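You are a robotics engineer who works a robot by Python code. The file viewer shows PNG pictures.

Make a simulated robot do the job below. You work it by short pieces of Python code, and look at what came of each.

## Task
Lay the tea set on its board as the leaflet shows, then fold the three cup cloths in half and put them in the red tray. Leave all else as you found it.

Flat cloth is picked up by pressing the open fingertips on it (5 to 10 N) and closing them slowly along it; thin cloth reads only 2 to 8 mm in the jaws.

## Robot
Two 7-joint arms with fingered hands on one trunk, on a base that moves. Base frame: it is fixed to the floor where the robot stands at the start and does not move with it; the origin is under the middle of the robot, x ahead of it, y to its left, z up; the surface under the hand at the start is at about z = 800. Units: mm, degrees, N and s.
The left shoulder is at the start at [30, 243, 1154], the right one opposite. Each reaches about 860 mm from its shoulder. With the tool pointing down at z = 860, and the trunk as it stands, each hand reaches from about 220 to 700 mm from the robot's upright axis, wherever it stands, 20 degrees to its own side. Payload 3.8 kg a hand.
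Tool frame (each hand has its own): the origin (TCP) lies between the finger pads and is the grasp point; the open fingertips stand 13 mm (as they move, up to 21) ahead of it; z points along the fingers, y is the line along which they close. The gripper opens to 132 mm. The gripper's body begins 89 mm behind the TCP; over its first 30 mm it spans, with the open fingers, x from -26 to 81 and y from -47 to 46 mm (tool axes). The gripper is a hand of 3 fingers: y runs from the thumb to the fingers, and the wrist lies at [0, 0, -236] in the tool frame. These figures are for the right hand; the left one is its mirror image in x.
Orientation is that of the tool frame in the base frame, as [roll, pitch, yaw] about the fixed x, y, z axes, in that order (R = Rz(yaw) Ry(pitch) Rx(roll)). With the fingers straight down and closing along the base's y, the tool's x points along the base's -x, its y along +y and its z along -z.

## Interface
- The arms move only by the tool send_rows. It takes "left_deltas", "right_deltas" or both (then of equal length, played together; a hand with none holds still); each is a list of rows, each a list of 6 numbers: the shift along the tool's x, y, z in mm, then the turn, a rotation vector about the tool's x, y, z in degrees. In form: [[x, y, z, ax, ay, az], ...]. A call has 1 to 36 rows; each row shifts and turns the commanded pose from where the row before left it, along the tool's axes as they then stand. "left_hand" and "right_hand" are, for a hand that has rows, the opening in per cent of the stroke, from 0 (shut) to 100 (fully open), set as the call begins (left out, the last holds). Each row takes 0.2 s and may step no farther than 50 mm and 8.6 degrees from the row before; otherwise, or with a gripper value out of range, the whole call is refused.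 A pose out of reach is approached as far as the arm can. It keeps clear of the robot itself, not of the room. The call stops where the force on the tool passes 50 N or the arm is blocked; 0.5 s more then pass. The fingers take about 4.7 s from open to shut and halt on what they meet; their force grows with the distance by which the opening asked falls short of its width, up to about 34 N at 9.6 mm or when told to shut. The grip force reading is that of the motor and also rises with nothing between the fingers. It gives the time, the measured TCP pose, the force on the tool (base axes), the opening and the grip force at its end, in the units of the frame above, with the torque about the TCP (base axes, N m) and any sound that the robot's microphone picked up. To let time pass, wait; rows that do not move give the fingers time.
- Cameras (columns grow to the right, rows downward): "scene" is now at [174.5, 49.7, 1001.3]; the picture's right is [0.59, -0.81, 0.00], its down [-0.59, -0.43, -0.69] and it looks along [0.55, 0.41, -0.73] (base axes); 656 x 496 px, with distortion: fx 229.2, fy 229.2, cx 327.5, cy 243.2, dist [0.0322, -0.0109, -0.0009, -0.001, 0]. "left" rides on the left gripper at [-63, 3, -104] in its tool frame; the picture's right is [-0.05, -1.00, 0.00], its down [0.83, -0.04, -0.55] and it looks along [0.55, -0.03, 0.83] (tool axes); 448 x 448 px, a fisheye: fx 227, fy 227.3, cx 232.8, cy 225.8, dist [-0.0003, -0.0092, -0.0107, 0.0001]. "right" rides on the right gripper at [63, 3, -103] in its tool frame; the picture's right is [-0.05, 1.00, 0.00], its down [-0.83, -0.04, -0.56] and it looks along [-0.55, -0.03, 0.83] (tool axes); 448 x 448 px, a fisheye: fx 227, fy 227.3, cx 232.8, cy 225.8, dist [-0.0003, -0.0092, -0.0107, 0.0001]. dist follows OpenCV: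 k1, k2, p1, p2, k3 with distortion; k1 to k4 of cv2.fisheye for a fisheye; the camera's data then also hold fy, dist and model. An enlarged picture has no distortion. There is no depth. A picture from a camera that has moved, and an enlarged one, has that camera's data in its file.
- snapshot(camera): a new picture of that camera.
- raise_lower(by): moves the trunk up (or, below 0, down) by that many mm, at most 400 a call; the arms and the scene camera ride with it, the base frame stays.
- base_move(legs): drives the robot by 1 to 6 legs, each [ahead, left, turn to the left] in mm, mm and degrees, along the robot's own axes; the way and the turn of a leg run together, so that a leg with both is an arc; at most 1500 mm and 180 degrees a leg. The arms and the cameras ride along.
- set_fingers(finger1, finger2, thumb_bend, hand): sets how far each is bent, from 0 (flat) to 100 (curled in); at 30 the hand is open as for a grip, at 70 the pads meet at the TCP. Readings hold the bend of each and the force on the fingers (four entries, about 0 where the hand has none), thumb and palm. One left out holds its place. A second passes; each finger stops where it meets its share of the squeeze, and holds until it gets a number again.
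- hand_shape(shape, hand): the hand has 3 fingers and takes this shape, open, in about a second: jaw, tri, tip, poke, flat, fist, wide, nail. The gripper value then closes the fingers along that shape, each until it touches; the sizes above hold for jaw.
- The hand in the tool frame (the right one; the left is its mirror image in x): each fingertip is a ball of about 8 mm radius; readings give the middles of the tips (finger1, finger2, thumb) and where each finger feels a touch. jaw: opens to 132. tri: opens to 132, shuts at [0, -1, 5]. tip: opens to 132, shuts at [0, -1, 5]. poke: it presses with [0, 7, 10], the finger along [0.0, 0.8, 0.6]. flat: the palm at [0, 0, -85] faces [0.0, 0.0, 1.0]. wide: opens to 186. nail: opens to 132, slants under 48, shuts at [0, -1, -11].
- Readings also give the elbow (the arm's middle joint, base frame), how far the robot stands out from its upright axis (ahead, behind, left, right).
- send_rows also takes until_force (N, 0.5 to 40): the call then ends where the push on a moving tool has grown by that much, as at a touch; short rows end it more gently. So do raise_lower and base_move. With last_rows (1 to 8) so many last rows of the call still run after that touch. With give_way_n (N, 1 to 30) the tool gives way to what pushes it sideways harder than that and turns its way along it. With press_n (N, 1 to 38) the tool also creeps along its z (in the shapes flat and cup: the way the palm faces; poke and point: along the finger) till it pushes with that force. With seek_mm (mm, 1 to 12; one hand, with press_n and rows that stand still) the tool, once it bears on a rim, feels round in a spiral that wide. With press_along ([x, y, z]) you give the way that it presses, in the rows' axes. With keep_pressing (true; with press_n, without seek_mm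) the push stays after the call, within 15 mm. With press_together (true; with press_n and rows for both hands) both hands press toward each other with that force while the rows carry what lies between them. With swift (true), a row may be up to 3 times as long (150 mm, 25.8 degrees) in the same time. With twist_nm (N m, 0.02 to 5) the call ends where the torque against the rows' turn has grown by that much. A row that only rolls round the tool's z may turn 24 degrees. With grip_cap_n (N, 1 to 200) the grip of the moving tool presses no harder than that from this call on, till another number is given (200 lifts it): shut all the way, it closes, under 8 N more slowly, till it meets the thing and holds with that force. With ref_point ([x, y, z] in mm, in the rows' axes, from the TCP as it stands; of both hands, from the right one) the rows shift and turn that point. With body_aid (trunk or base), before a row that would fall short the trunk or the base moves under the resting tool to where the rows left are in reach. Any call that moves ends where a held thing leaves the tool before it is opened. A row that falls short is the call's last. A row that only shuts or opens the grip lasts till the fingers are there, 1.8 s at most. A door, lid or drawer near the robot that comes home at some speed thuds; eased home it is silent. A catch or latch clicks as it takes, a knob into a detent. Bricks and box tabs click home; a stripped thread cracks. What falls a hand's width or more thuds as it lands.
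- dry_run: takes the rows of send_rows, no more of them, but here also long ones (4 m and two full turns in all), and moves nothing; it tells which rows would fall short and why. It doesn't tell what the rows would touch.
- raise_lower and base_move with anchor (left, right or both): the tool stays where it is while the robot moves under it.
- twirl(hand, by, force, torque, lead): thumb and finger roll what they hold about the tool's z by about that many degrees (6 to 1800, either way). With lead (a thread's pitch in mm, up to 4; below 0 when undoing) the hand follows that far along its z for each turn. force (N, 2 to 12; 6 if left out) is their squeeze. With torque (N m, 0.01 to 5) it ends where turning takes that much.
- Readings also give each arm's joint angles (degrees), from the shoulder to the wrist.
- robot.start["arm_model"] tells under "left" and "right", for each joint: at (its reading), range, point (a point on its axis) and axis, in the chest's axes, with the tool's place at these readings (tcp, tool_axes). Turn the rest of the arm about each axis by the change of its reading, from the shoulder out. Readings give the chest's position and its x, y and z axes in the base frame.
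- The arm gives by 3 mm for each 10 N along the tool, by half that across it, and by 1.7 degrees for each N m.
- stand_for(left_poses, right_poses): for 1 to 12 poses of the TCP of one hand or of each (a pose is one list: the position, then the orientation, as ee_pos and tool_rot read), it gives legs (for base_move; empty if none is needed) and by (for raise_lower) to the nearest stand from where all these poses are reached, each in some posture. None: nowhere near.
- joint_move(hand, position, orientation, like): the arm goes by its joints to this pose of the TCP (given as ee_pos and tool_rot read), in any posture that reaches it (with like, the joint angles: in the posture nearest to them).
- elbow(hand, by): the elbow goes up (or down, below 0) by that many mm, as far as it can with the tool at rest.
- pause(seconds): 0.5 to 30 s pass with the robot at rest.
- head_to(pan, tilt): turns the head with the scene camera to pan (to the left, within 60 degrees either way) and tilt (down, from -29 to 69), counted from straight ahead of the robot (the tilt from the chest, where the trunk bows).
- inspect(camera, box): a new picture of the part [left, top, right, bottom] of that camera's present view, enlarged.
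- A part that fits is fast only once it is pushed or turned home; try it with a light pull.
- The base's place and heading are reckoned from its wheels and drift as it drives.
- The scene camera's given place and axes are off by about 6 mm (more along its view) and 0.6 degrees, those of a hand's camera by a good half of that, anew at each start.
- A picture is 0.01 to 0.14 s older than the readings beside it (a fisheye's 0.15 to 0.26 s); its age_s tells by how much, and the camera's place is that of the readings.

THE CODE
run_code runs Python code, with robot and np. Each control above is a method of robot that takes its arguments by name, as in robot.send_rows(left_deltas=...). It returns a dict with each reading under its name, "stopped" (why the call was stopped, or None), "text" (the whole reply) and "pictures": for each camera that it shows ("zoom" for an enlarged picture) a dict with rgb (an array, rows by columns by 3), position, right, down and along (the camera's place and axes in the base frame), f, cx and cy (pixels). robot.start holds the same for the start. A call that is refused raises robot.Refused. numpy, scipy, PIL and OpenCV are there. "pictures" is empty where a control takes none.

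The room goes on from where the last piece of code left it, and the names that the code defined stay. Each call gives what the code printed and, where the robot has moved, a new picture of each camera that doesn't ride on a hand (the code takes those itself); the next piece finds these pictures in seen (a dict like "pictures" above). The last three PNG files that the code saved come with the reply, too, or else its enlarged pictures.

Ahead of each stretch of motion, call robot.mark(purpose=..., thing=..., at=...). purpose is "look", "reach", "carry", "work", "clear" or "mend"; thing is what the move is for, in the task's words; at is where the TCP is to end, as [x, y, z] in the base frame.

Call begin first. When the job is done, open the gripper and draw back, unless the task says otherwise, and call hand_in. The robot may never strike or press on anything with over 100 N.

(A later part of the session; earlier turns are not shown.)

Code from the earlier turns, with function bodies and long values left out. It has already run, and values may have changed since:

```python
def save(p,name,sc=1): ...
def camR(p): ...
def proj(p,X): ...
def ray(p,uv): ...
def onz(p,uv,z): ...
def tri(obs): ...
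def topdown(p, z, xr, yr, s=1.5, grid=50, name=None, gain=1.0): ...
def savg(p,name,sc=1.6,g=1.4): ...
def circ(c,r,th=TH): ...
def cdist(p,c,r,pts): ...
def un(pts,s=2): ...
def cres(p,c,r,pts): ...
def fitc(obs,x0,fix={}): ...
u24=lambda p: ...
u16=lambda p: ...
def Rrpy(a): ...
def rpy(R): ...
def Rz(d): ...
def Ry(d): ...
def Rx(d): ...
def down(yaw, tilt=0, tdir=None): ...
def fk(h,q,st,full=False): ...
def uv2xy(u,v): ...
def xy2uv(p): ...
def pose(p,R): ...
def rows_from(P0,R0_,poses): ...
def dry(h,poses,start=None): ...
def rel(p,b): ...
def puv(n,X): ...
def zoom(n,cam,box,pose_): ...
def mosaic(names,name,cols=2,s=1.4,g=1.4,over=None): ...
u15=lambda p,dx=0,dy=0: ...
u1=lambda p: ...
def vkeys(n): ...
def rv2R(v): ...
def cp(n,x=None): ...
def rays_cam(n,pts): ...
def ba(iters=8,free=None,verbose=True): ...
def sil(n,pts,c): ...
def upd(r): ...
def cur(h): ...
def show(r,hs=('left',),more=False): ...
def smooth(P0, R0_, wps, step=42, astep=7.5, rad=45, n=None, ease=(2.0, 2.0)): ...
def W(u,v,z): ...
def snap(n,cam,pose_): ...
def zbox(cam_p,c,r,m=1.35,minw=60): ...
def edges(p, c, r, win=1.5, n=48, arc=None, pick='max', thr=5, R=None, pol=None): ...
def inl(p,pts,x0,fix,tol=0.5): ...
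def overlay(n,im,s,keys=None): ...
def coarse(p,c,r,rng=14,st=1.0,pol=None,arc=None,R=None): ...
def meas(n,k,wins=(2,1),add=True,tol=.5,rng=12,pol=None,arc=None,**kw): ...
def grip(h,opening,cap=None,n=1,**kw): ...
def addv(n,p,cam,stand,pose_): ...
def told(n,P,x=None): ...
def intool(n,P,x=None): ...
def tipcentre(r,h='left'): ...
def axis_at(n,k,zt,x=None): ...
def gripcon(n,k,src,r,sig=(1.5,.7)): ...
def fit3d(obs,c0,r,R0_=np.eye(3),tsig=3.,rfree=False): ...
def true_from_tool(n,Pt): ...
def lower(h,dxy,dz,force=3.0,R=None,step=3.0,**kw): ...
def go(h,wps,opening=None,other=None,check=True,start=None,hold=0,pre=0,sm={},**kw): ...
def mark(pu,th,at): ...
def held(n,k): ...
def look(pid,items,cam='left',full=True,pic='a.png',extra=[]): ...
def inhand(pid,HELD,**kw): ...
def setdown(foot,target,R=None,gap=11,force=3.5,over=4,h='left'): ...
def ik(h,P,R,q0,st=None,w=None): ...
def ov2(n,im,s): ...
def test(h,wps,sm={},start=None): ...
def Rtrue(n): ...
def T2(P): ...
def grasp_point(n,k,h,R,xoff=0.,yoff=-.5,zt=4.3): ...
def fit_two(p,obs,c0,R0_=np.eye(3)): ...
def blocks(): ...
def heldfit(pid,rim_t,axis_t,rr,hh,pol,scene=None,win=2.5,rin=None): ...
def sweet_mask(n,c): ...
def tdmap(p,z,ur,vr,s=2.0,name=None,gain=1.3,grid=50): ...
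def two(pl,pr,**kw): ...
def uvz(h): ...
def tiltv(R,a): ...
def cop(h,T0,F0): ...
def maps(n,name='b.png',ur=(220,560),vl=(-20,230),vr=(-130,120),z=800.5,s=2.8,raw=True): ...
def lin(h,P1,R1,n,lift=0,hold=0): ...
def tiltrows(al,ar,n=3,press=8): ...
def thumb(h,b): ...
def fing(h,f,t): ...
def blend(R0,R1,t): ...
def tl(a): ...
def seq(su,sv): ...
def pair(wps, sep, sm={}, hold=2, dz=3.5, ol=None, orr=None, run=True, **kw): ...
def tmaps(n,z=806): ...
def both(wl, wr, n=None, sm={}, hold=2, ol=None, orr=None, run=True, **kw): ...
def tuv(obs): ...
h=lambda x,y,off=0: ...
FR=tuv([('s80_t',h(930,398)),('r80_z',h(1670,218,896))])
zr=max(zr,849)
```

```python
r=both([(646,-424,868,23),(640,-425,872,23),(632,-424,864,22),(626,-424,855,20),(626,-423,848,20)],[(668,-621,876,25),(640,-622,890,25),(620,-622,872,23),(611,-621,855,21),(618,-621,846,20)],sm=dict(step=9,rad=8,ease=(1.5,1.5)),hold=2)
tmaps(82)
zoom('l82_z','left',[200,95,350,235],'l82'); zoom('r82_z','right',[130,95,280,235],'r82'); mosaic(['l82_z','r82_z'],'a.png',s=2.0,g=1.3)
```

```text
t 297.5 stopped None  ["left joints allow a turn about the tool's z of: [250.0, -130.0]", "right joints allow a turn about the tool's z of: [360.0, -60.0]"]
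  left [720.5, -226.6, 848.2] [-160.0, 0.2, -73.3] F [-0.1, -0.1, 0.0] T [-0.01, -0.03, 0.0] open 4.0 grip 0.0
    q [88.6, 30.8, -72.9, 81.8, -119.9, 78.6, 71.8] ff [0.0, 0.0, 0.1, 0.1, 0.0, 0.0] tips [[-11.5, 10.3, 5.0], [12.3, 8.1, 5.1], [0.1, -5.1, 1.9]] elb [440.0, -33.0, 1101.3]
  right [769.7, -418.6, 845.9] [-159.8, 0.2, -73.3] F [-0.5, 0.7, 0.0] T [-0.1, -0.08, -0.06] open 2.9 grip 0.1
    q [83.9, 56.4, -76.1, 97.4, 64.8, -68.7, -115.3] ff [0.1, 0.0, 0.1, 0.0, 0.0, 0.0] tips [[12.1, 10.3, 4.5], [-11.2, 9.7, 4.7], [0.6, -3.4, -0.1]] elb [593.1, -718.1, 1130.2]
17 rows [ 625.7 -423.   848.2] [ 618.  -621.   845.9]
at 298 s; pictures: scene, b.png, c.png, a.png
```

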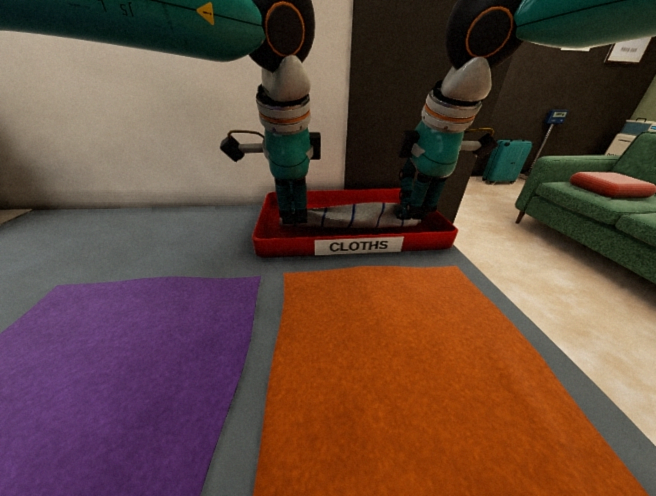

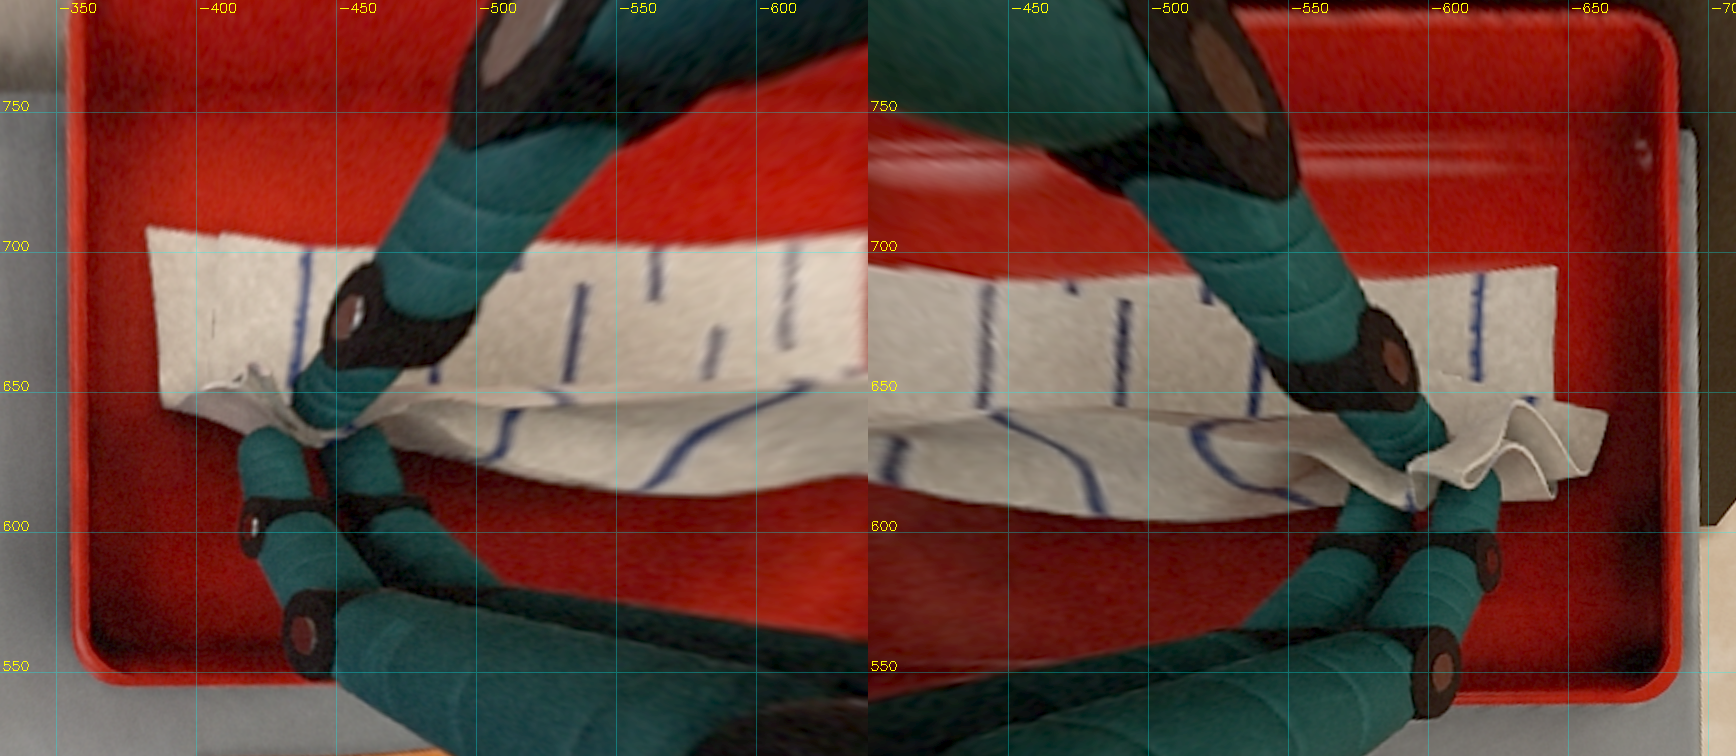

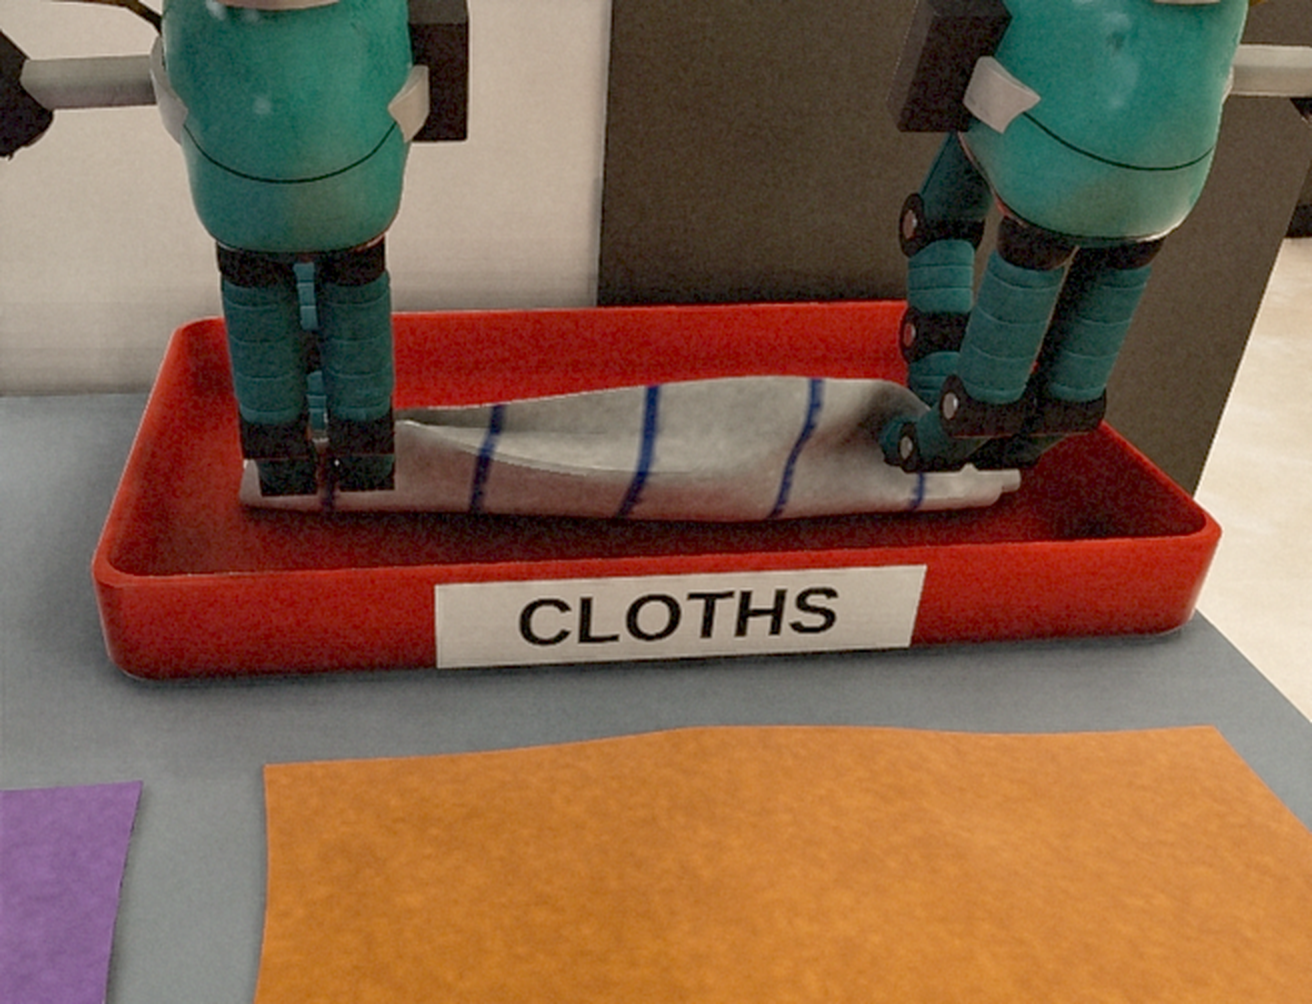

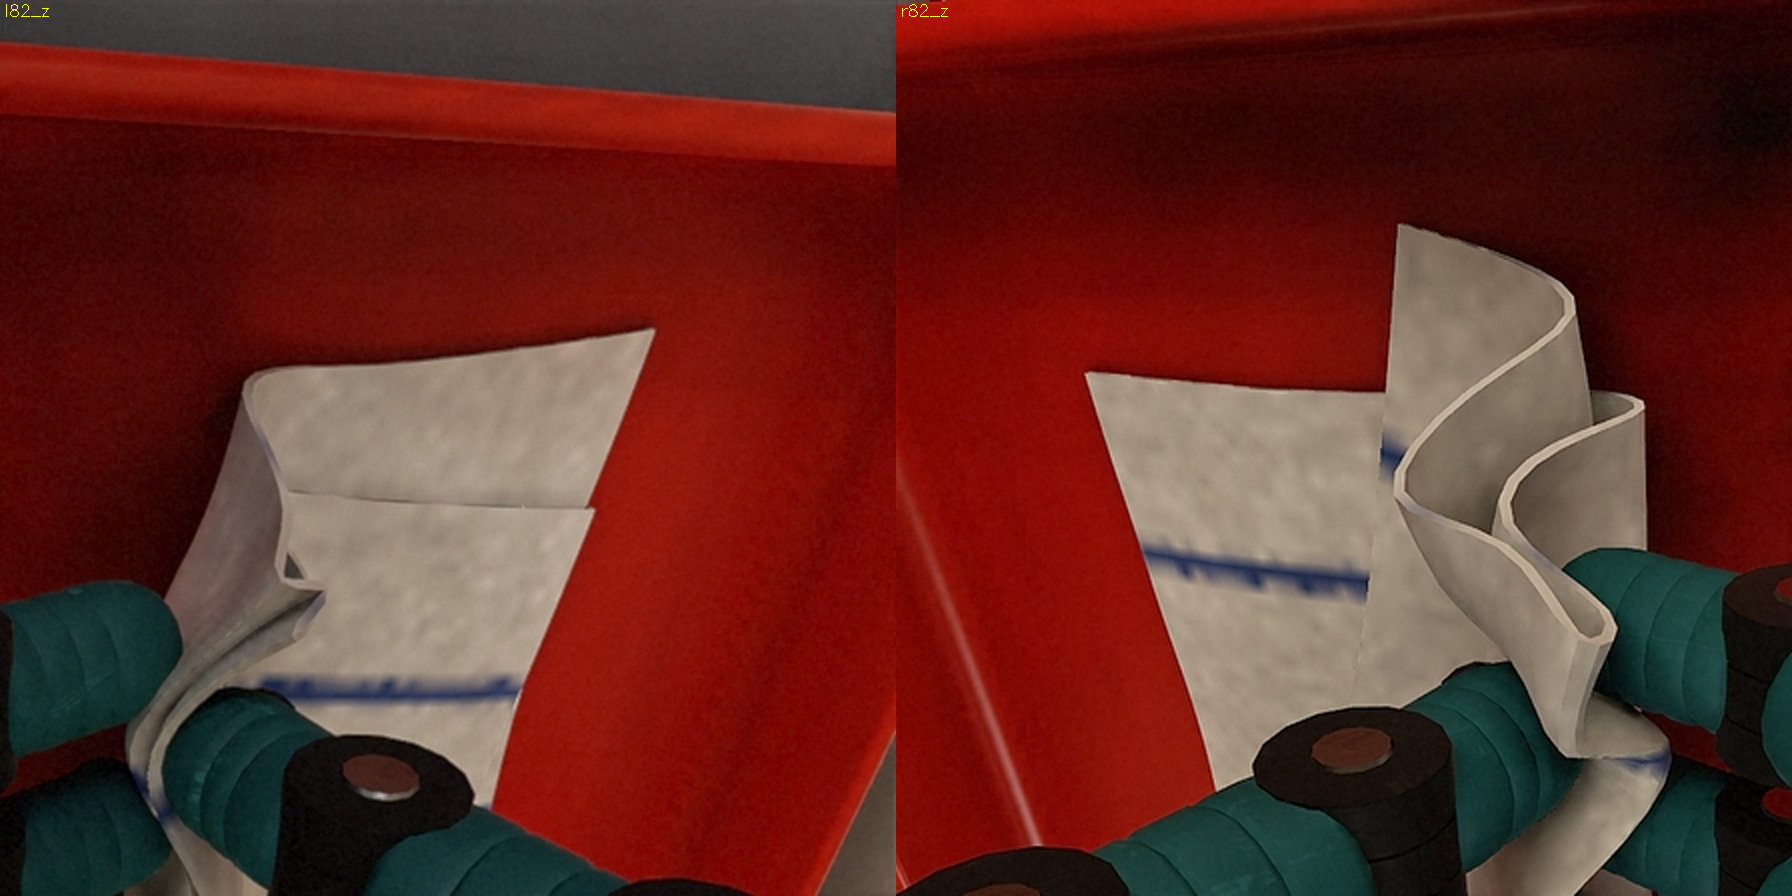

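```python
r=both([(648,-423,880,22),(672,-422,905,24),(706,-422,907,28),(707,-422,893,28)],[(640,-621,884,22),(672,-619.5,896,24),(714,-618,888,28),(716,-618,869,28)],sm=dict(step=10,rad=8,ease=(1.5,2)),hold=2)
tmaps(83)
zoom('l83_z','left',[150,95,290,225],'l83'); zoom('r83_z','right',[180,95,320,225],'r83'); mosaic(['l83_z','r83_z'],'a.png',s=2.0,g=1.3)
```

```text
t 301.2 stopped None  ["left joints allow a turn about the tool's z of: [240.0, -130.0]", "right joints allow a turn about the tool's z of: [360.0, -50.0]"]
  left [798.5, -202.9, 892.2] [-152.1, -0.2, -73.4] F [-0.1, 0.1, 0.1] T [-0.04, -0.01, 0.0] open 4.0 grip 0.0
    q [93.2, 27.6, -71.7, 67.6, -122.1, 72.7, 63.6] ff [0.0, 0.0, 0.0, 0.1, 0.0, 0.1] tips [[-11.5, 10.3, 5.0], [12.3, 8.1, 5.1], [0.1, -5.1, 1.9]] elb [453.0, -56.1, 1123.1]
  right [863.3, -388.1, 869.4] [-152.1, -0.3, -73.4] F [-0.4, 0.7, -0.2] T [-0.11, -0.08, -0.07] open 2.9 grip 0.1
    q [87.9, 48.4, -76.1, 77.7, 63.5, -62.5, -124.7] ff [0.0, 0.0, 0.0, 0.0, 0.0, 0.0] tips [[12.1, 10.3, 4.5], [-11.2, 9.7, 4.7], [0.6, -3.4, -0.1]] elb [604.0, -670.1, 1132.0]
18 rows [ 707.3 -422.6  892.2] [ 716.4 -618.6  869.4]
at 301 s; pictures: scene, b.png, c.png, a.png
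```

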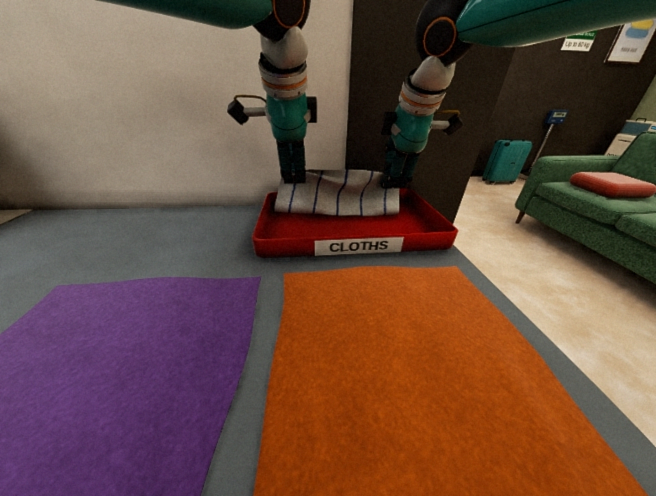

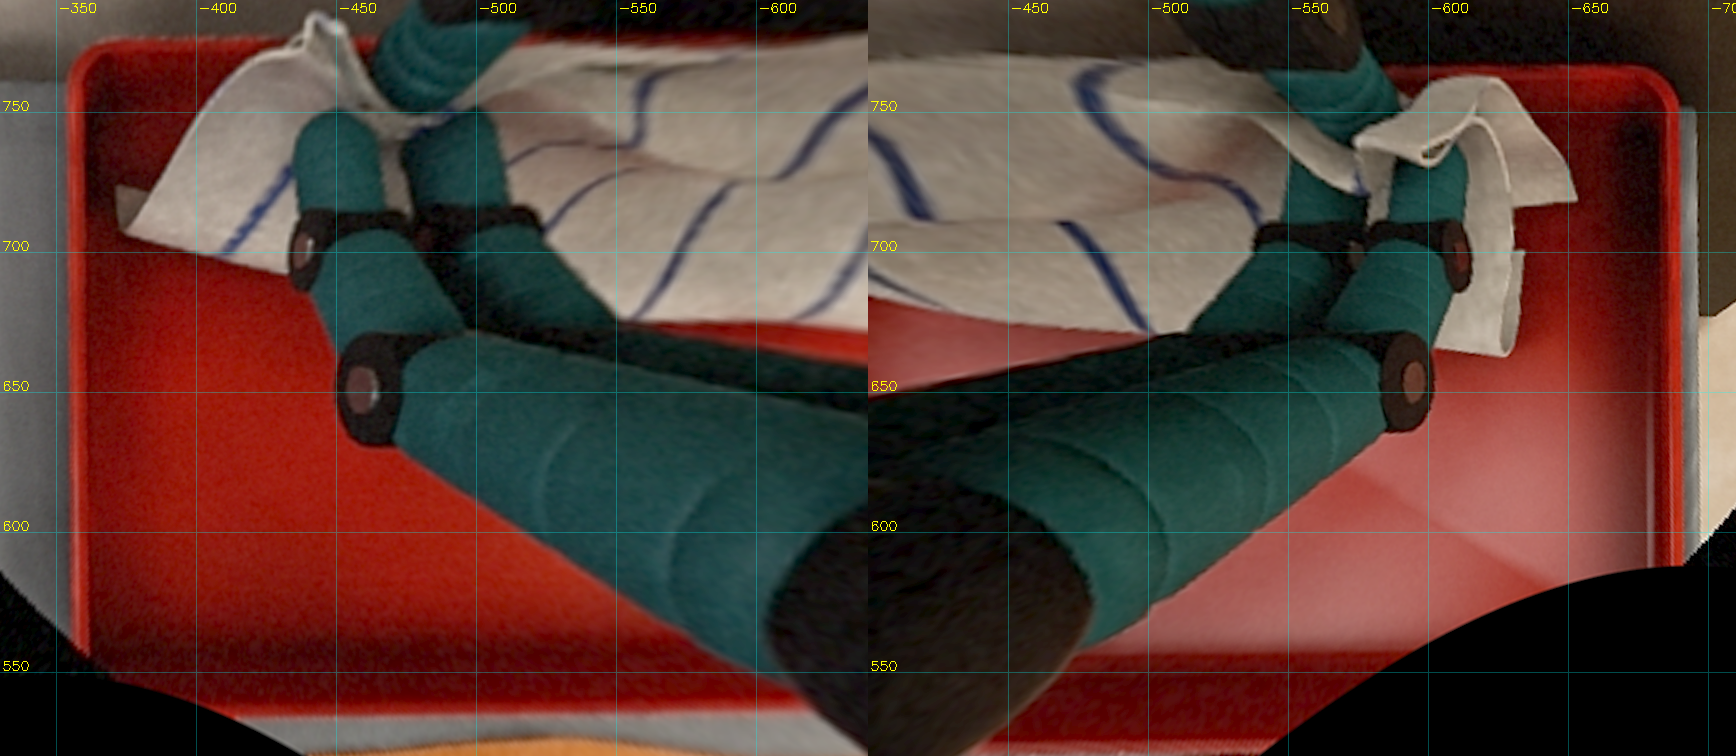

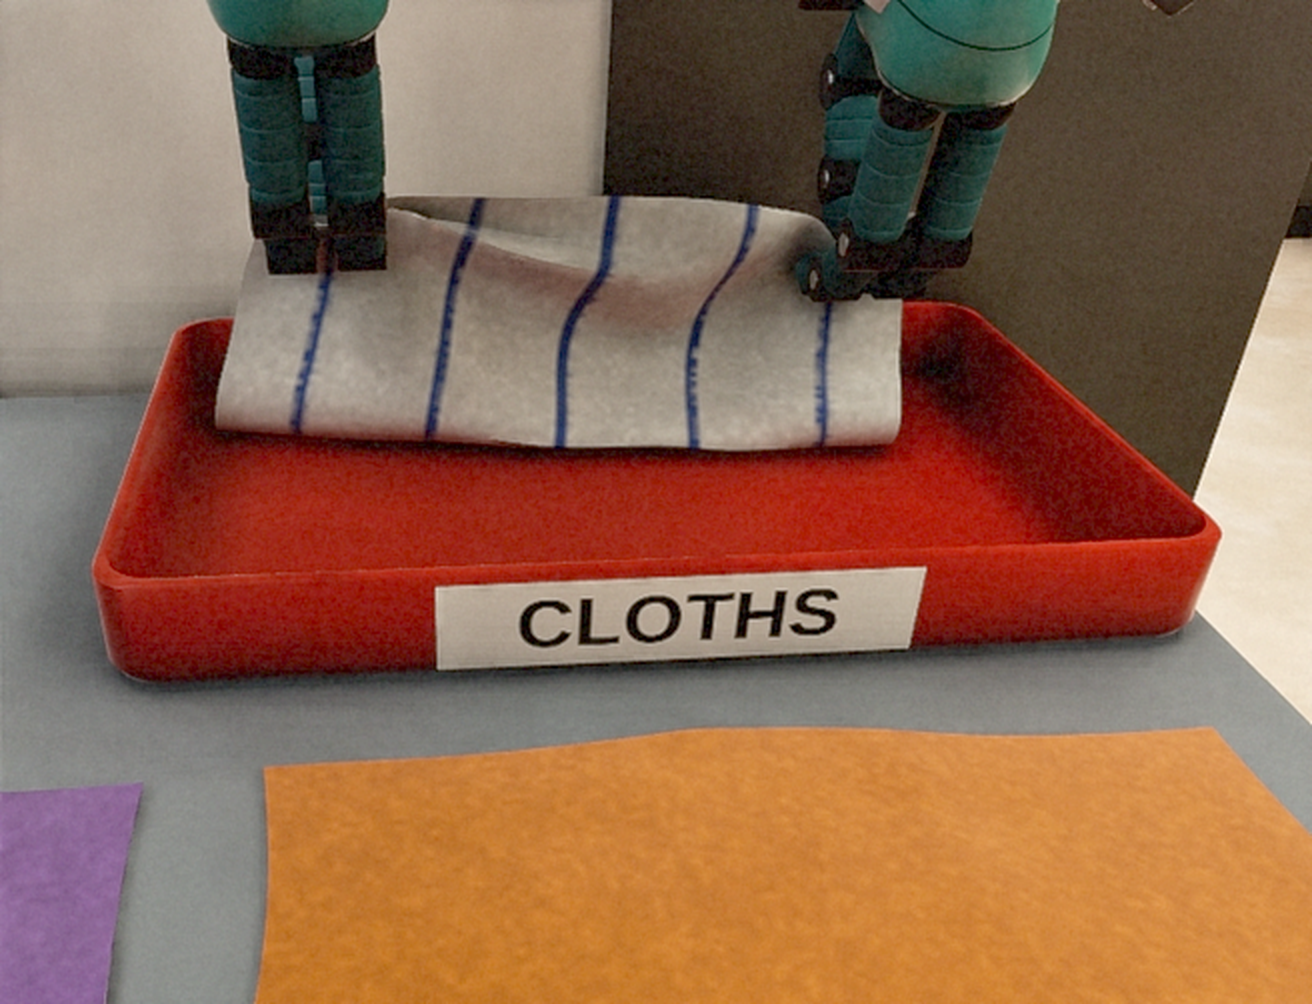

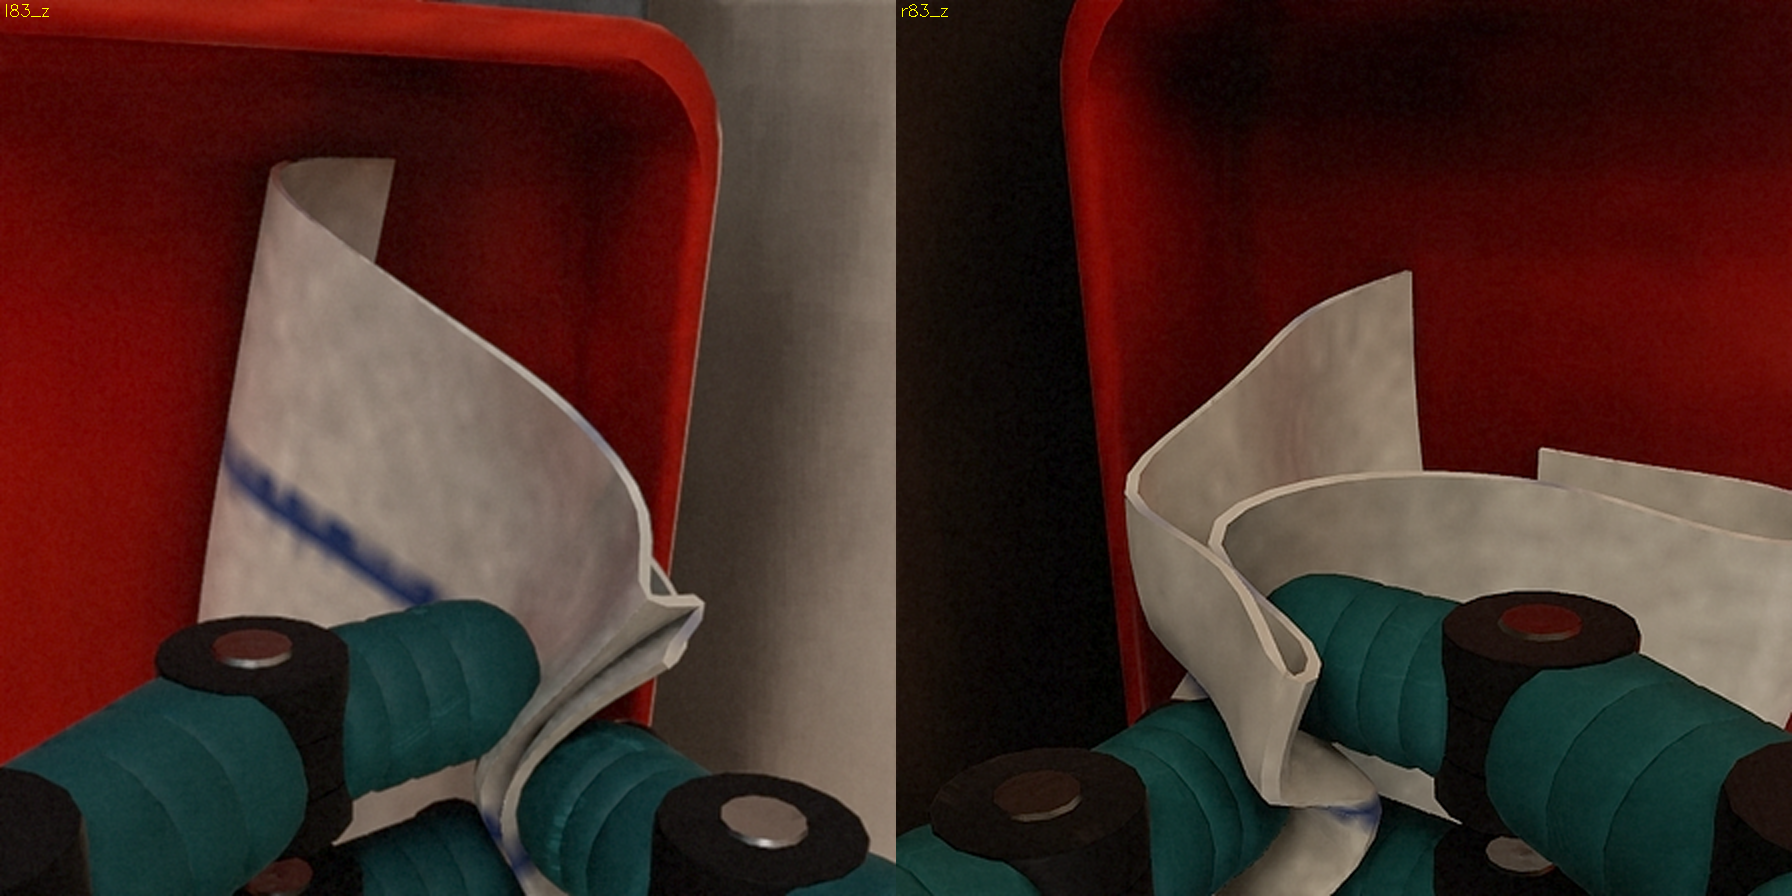

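```python
r=both([(698,-421,893,24),(680,-420,889,19),(662,-419,882,16)],[(707,-617,872,19),(690,-616,870,9),(674,-615,866,5)],sm=dict(step=6,rad=6,ease=(1.5,1.5)),hold=2)
tmaps(84)
zoom('l84_z','left',[180,95,320,225],'l84'); zoom('r84_z','right',[150,95,290,225],'r84'); mosaic(['l84_z','r84_z'],'a.png',s=2.0,g=1.3)
```

```text
t 303.7 stopped None  ["left joints allow a turn about the tool's z of: [230.0, -130.0]", "right joints allow a turn about the tool's z of: [310.0, -30.0]"]
  left [754.3, -212.1, 882.6] [-164.0, -0.1, -73.5] F [-0.2, 0.4, 0.2] T [-0.08, -0.03, -0.02] open 4.0 grip 0.1
    q [92.7, 28.1, -69.4, 68.3, -112.2, 80.2, 60.0] ff [0.1, 0.0, 0.1, 0.0, 0.1, 0.0] tips [[-11.5, 10.3, 5.0], [12.3, 8.1, 5.1], [0.1, -5.1, 1.9]] elb [452.0, -52.1, 1121.9]
  right [821.1, -396.2, 865.6] [-175.1, 0.3, -73.4] F [-0.2, 0.8, -0.1] T [-0.15, -0.03, -0.02] open 2.9 grip 0.1
    q [90.8, 41.6, -72.9, 61.3, 84.2, -79.8, -141.2] ff [0.0, 0.0, 0.1, 0.0, 0.0, 0.0] tips [[12.1, 10.3, 4.5], [-11.2, 9.7, 4.7], [0.6, -3.4, -0.1]] elb [608.0, -627.9, 1135.2]
12 rows [ 662.3 -418.8  882.6] [ 673.7 -614.3  865.6]
at 304 s; pictures: scene, b.png, c.png, a.png
```

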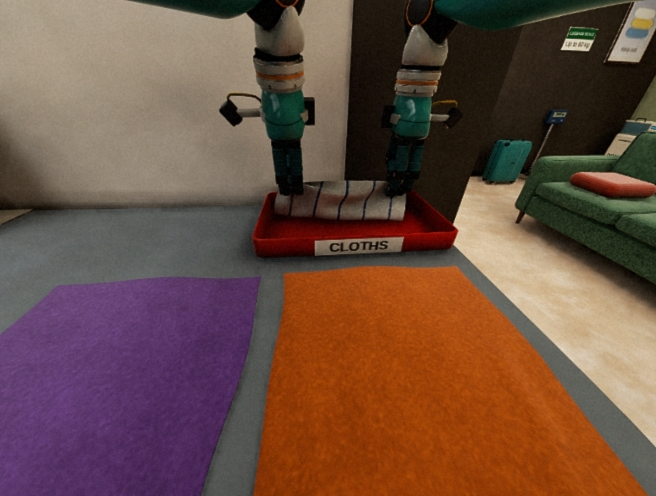

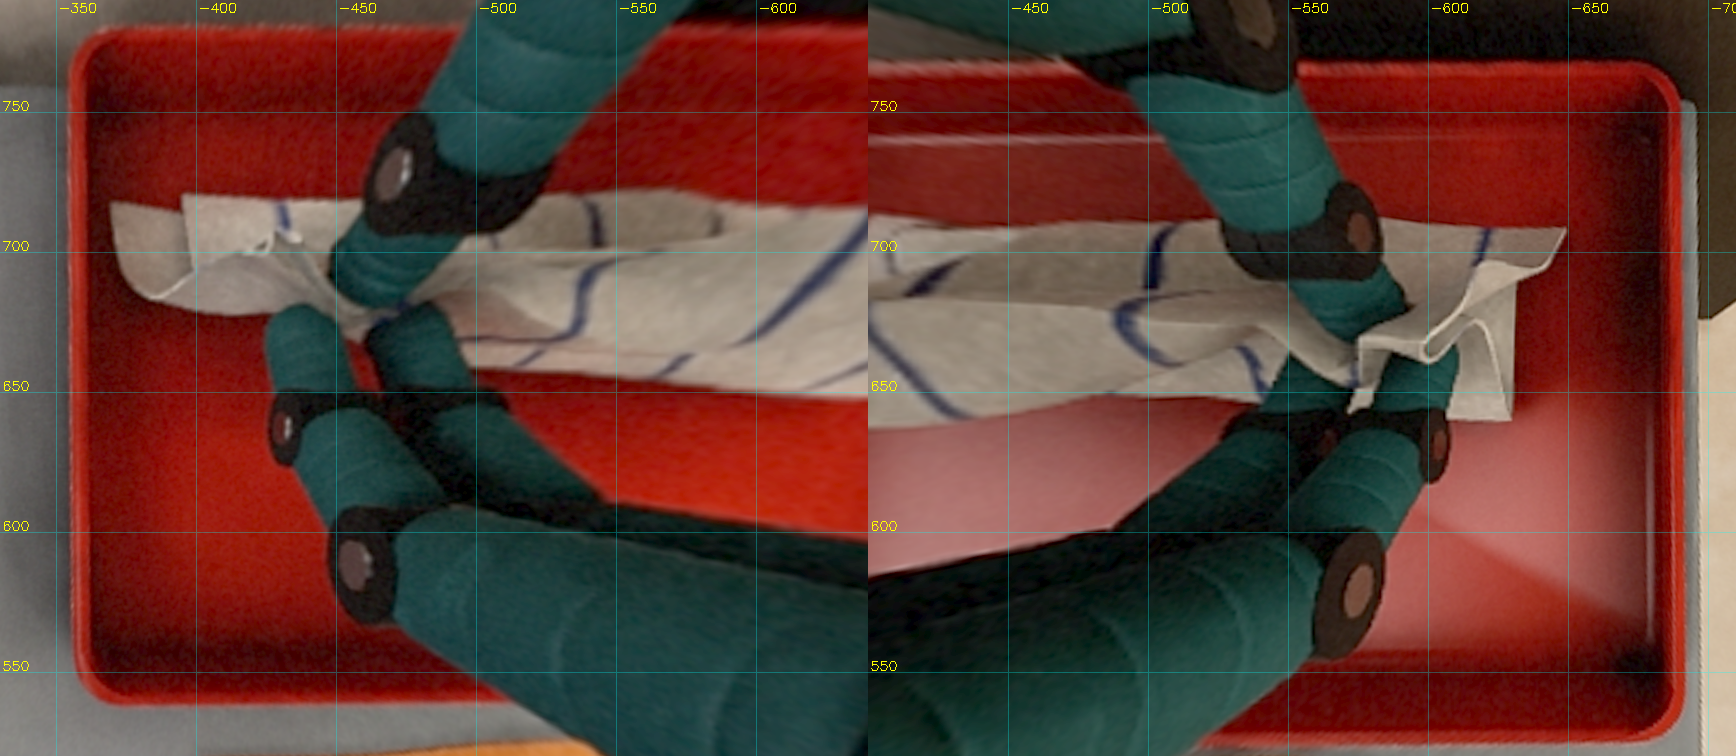

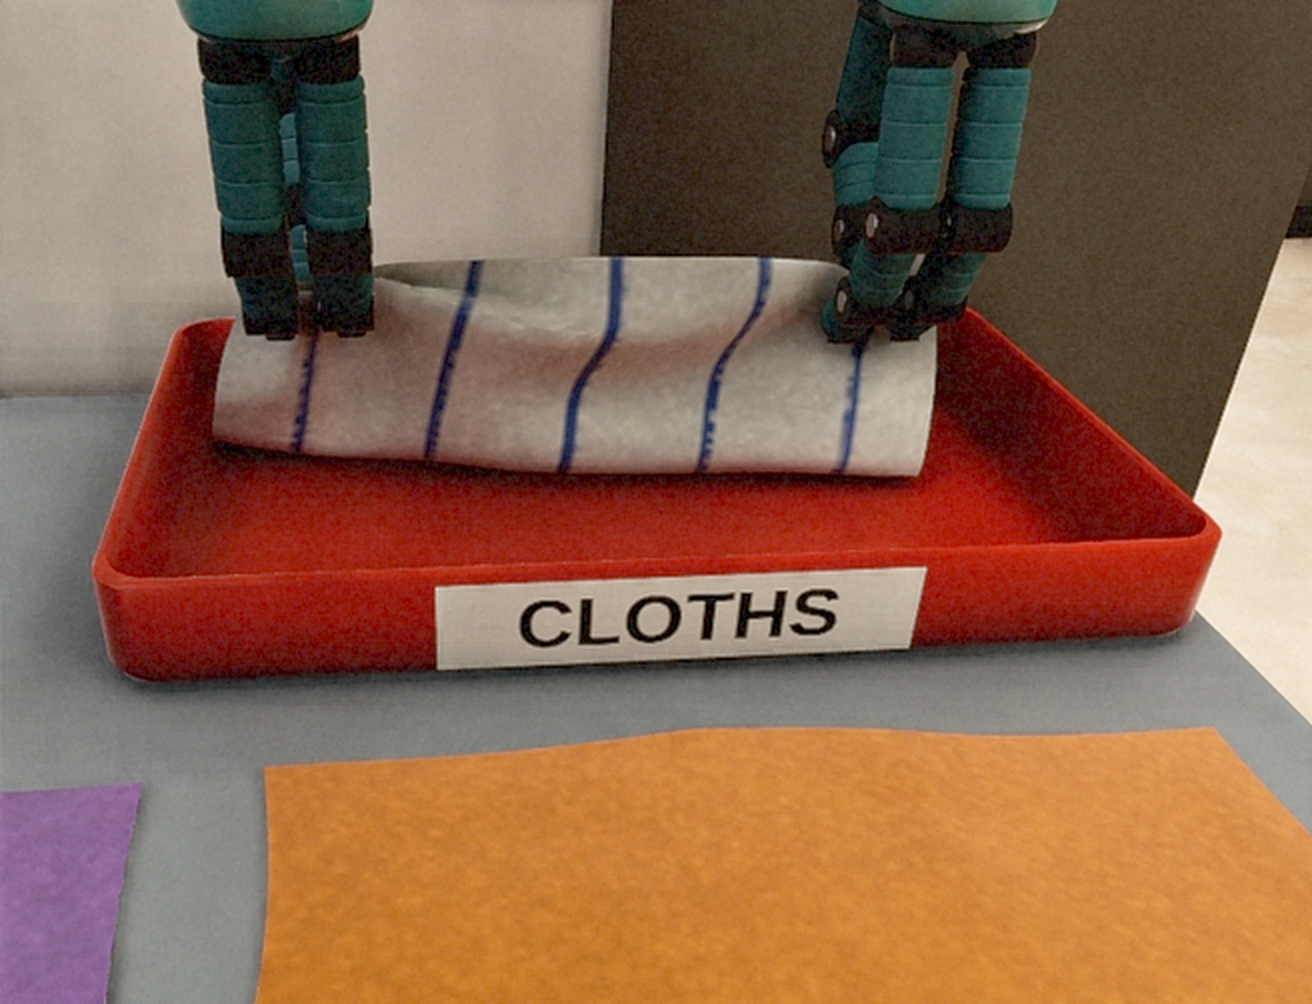

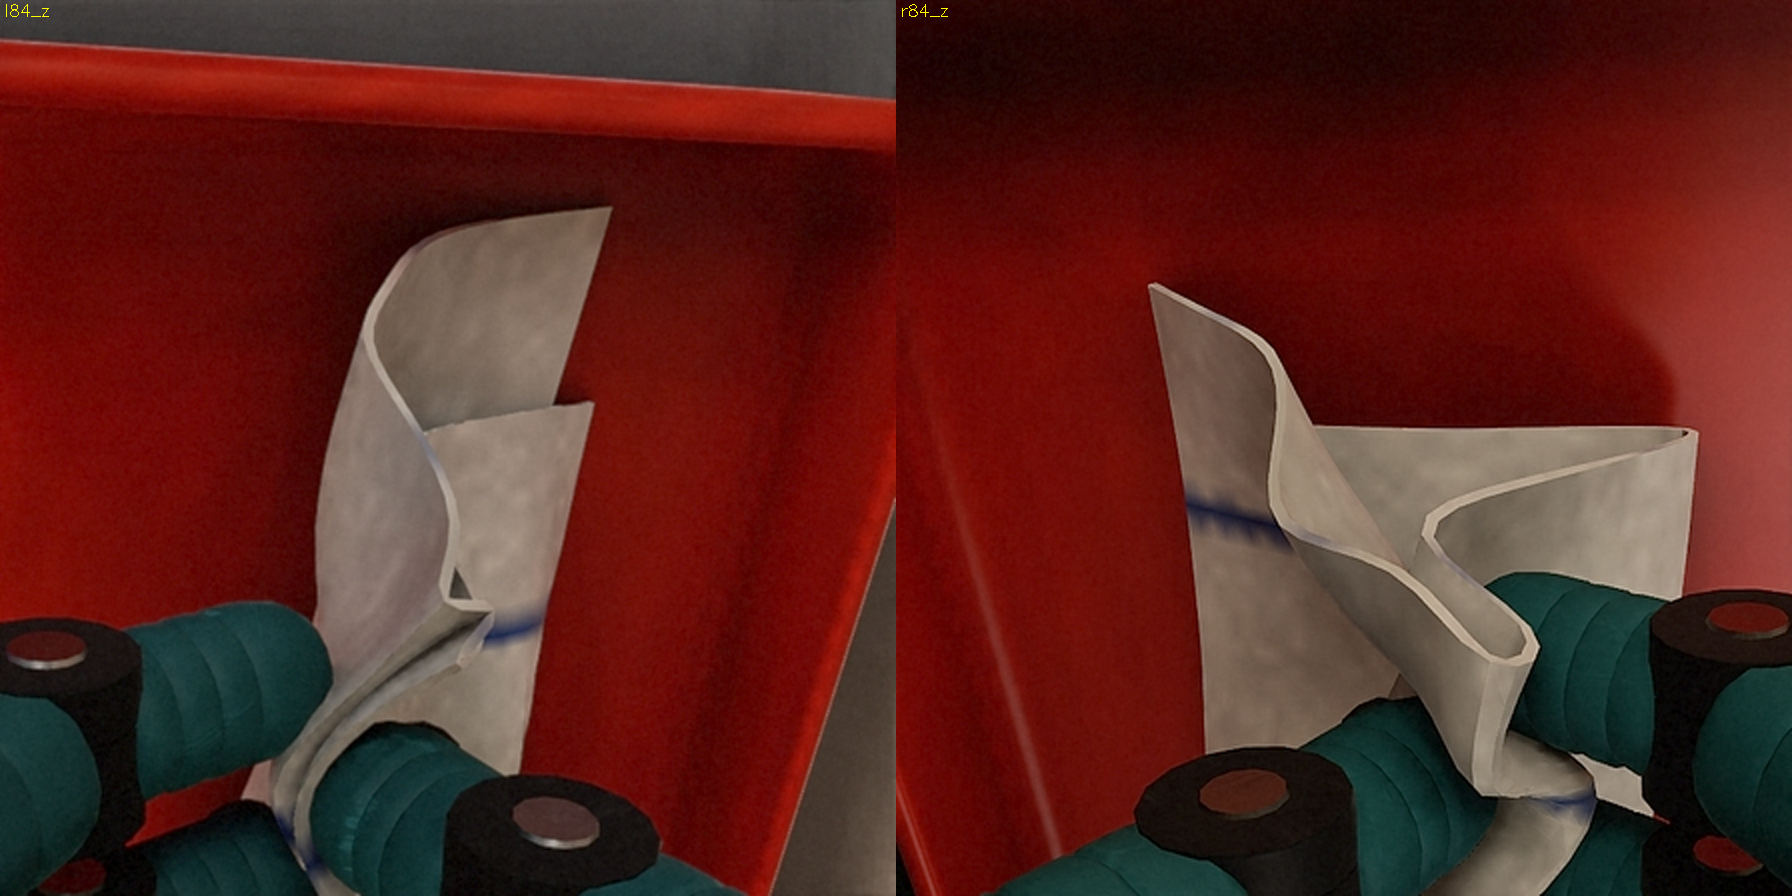

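```python
r=both([(648,-413,868,14),(638,-408,851,12)],[(669,-609,858,6),(665,-604,846,8)],sm=dict(step=6,rad=6,ease=(1.5,1.5)),hold=2)
tmaps(85)
zoom('l85_z','left',[180,95,350,235],'l85'); zoom('r85_z','right',[130,95,300,235],'r85'); mosaic(['l85_z','r85_z'],'a.png',s=2.0,g=1.3)
```

```text
t 306.0 stopped None  ["left joints allow a turn about the tool's z of: [230.0, -130.0]", "right joints allow a turn about the tool's z of: [310.0, -30.0]"]
  left [728.1, -208.7, 850.7] [-167.9, 0.2, -73.5] F [0.1, 0.0, -0.3] T [-0.05, -0.02, 0.0] open 4.0 grip 0.1
    q [89.4, 29.3, -70.1, 71.2, -111.2, 80.6, 60.8] ff [0.1, 0.0, 0.1, 0.0, 0.0, 0.1] tips [[-11.5, 10.3, 5.0], [12.3, 8.1, 5.1], [0.1, -5.1, 1.9]] elb [444.0, -41.9, 1105.1]
  right [809.8, -389.7, 846.5] [-171.9, -0.2, -73.3] F [-0.3, 0.8, -0.3] T [-0.1, -0.06, -0.03] open 2.9 grip 0.1
    q [88.6, 42.8, -73.9, 68.2, 79.9, -76.1, -135.3] ff [0.1, 0.0, 0.1, 0.0, 0.1, 0.1] tips [[12.1, 10.3, 4.5], [-11.2, 9.7, 4.7], [0.6, -3.4, -0.1]] elb [606.0, -639.0, 1125.1]
11 rows [ 638.1 -408.   850.7] [ 664.7 -604.8  846.5]
at 306 s; pictures: scene, b.png, c.png, a.png
```

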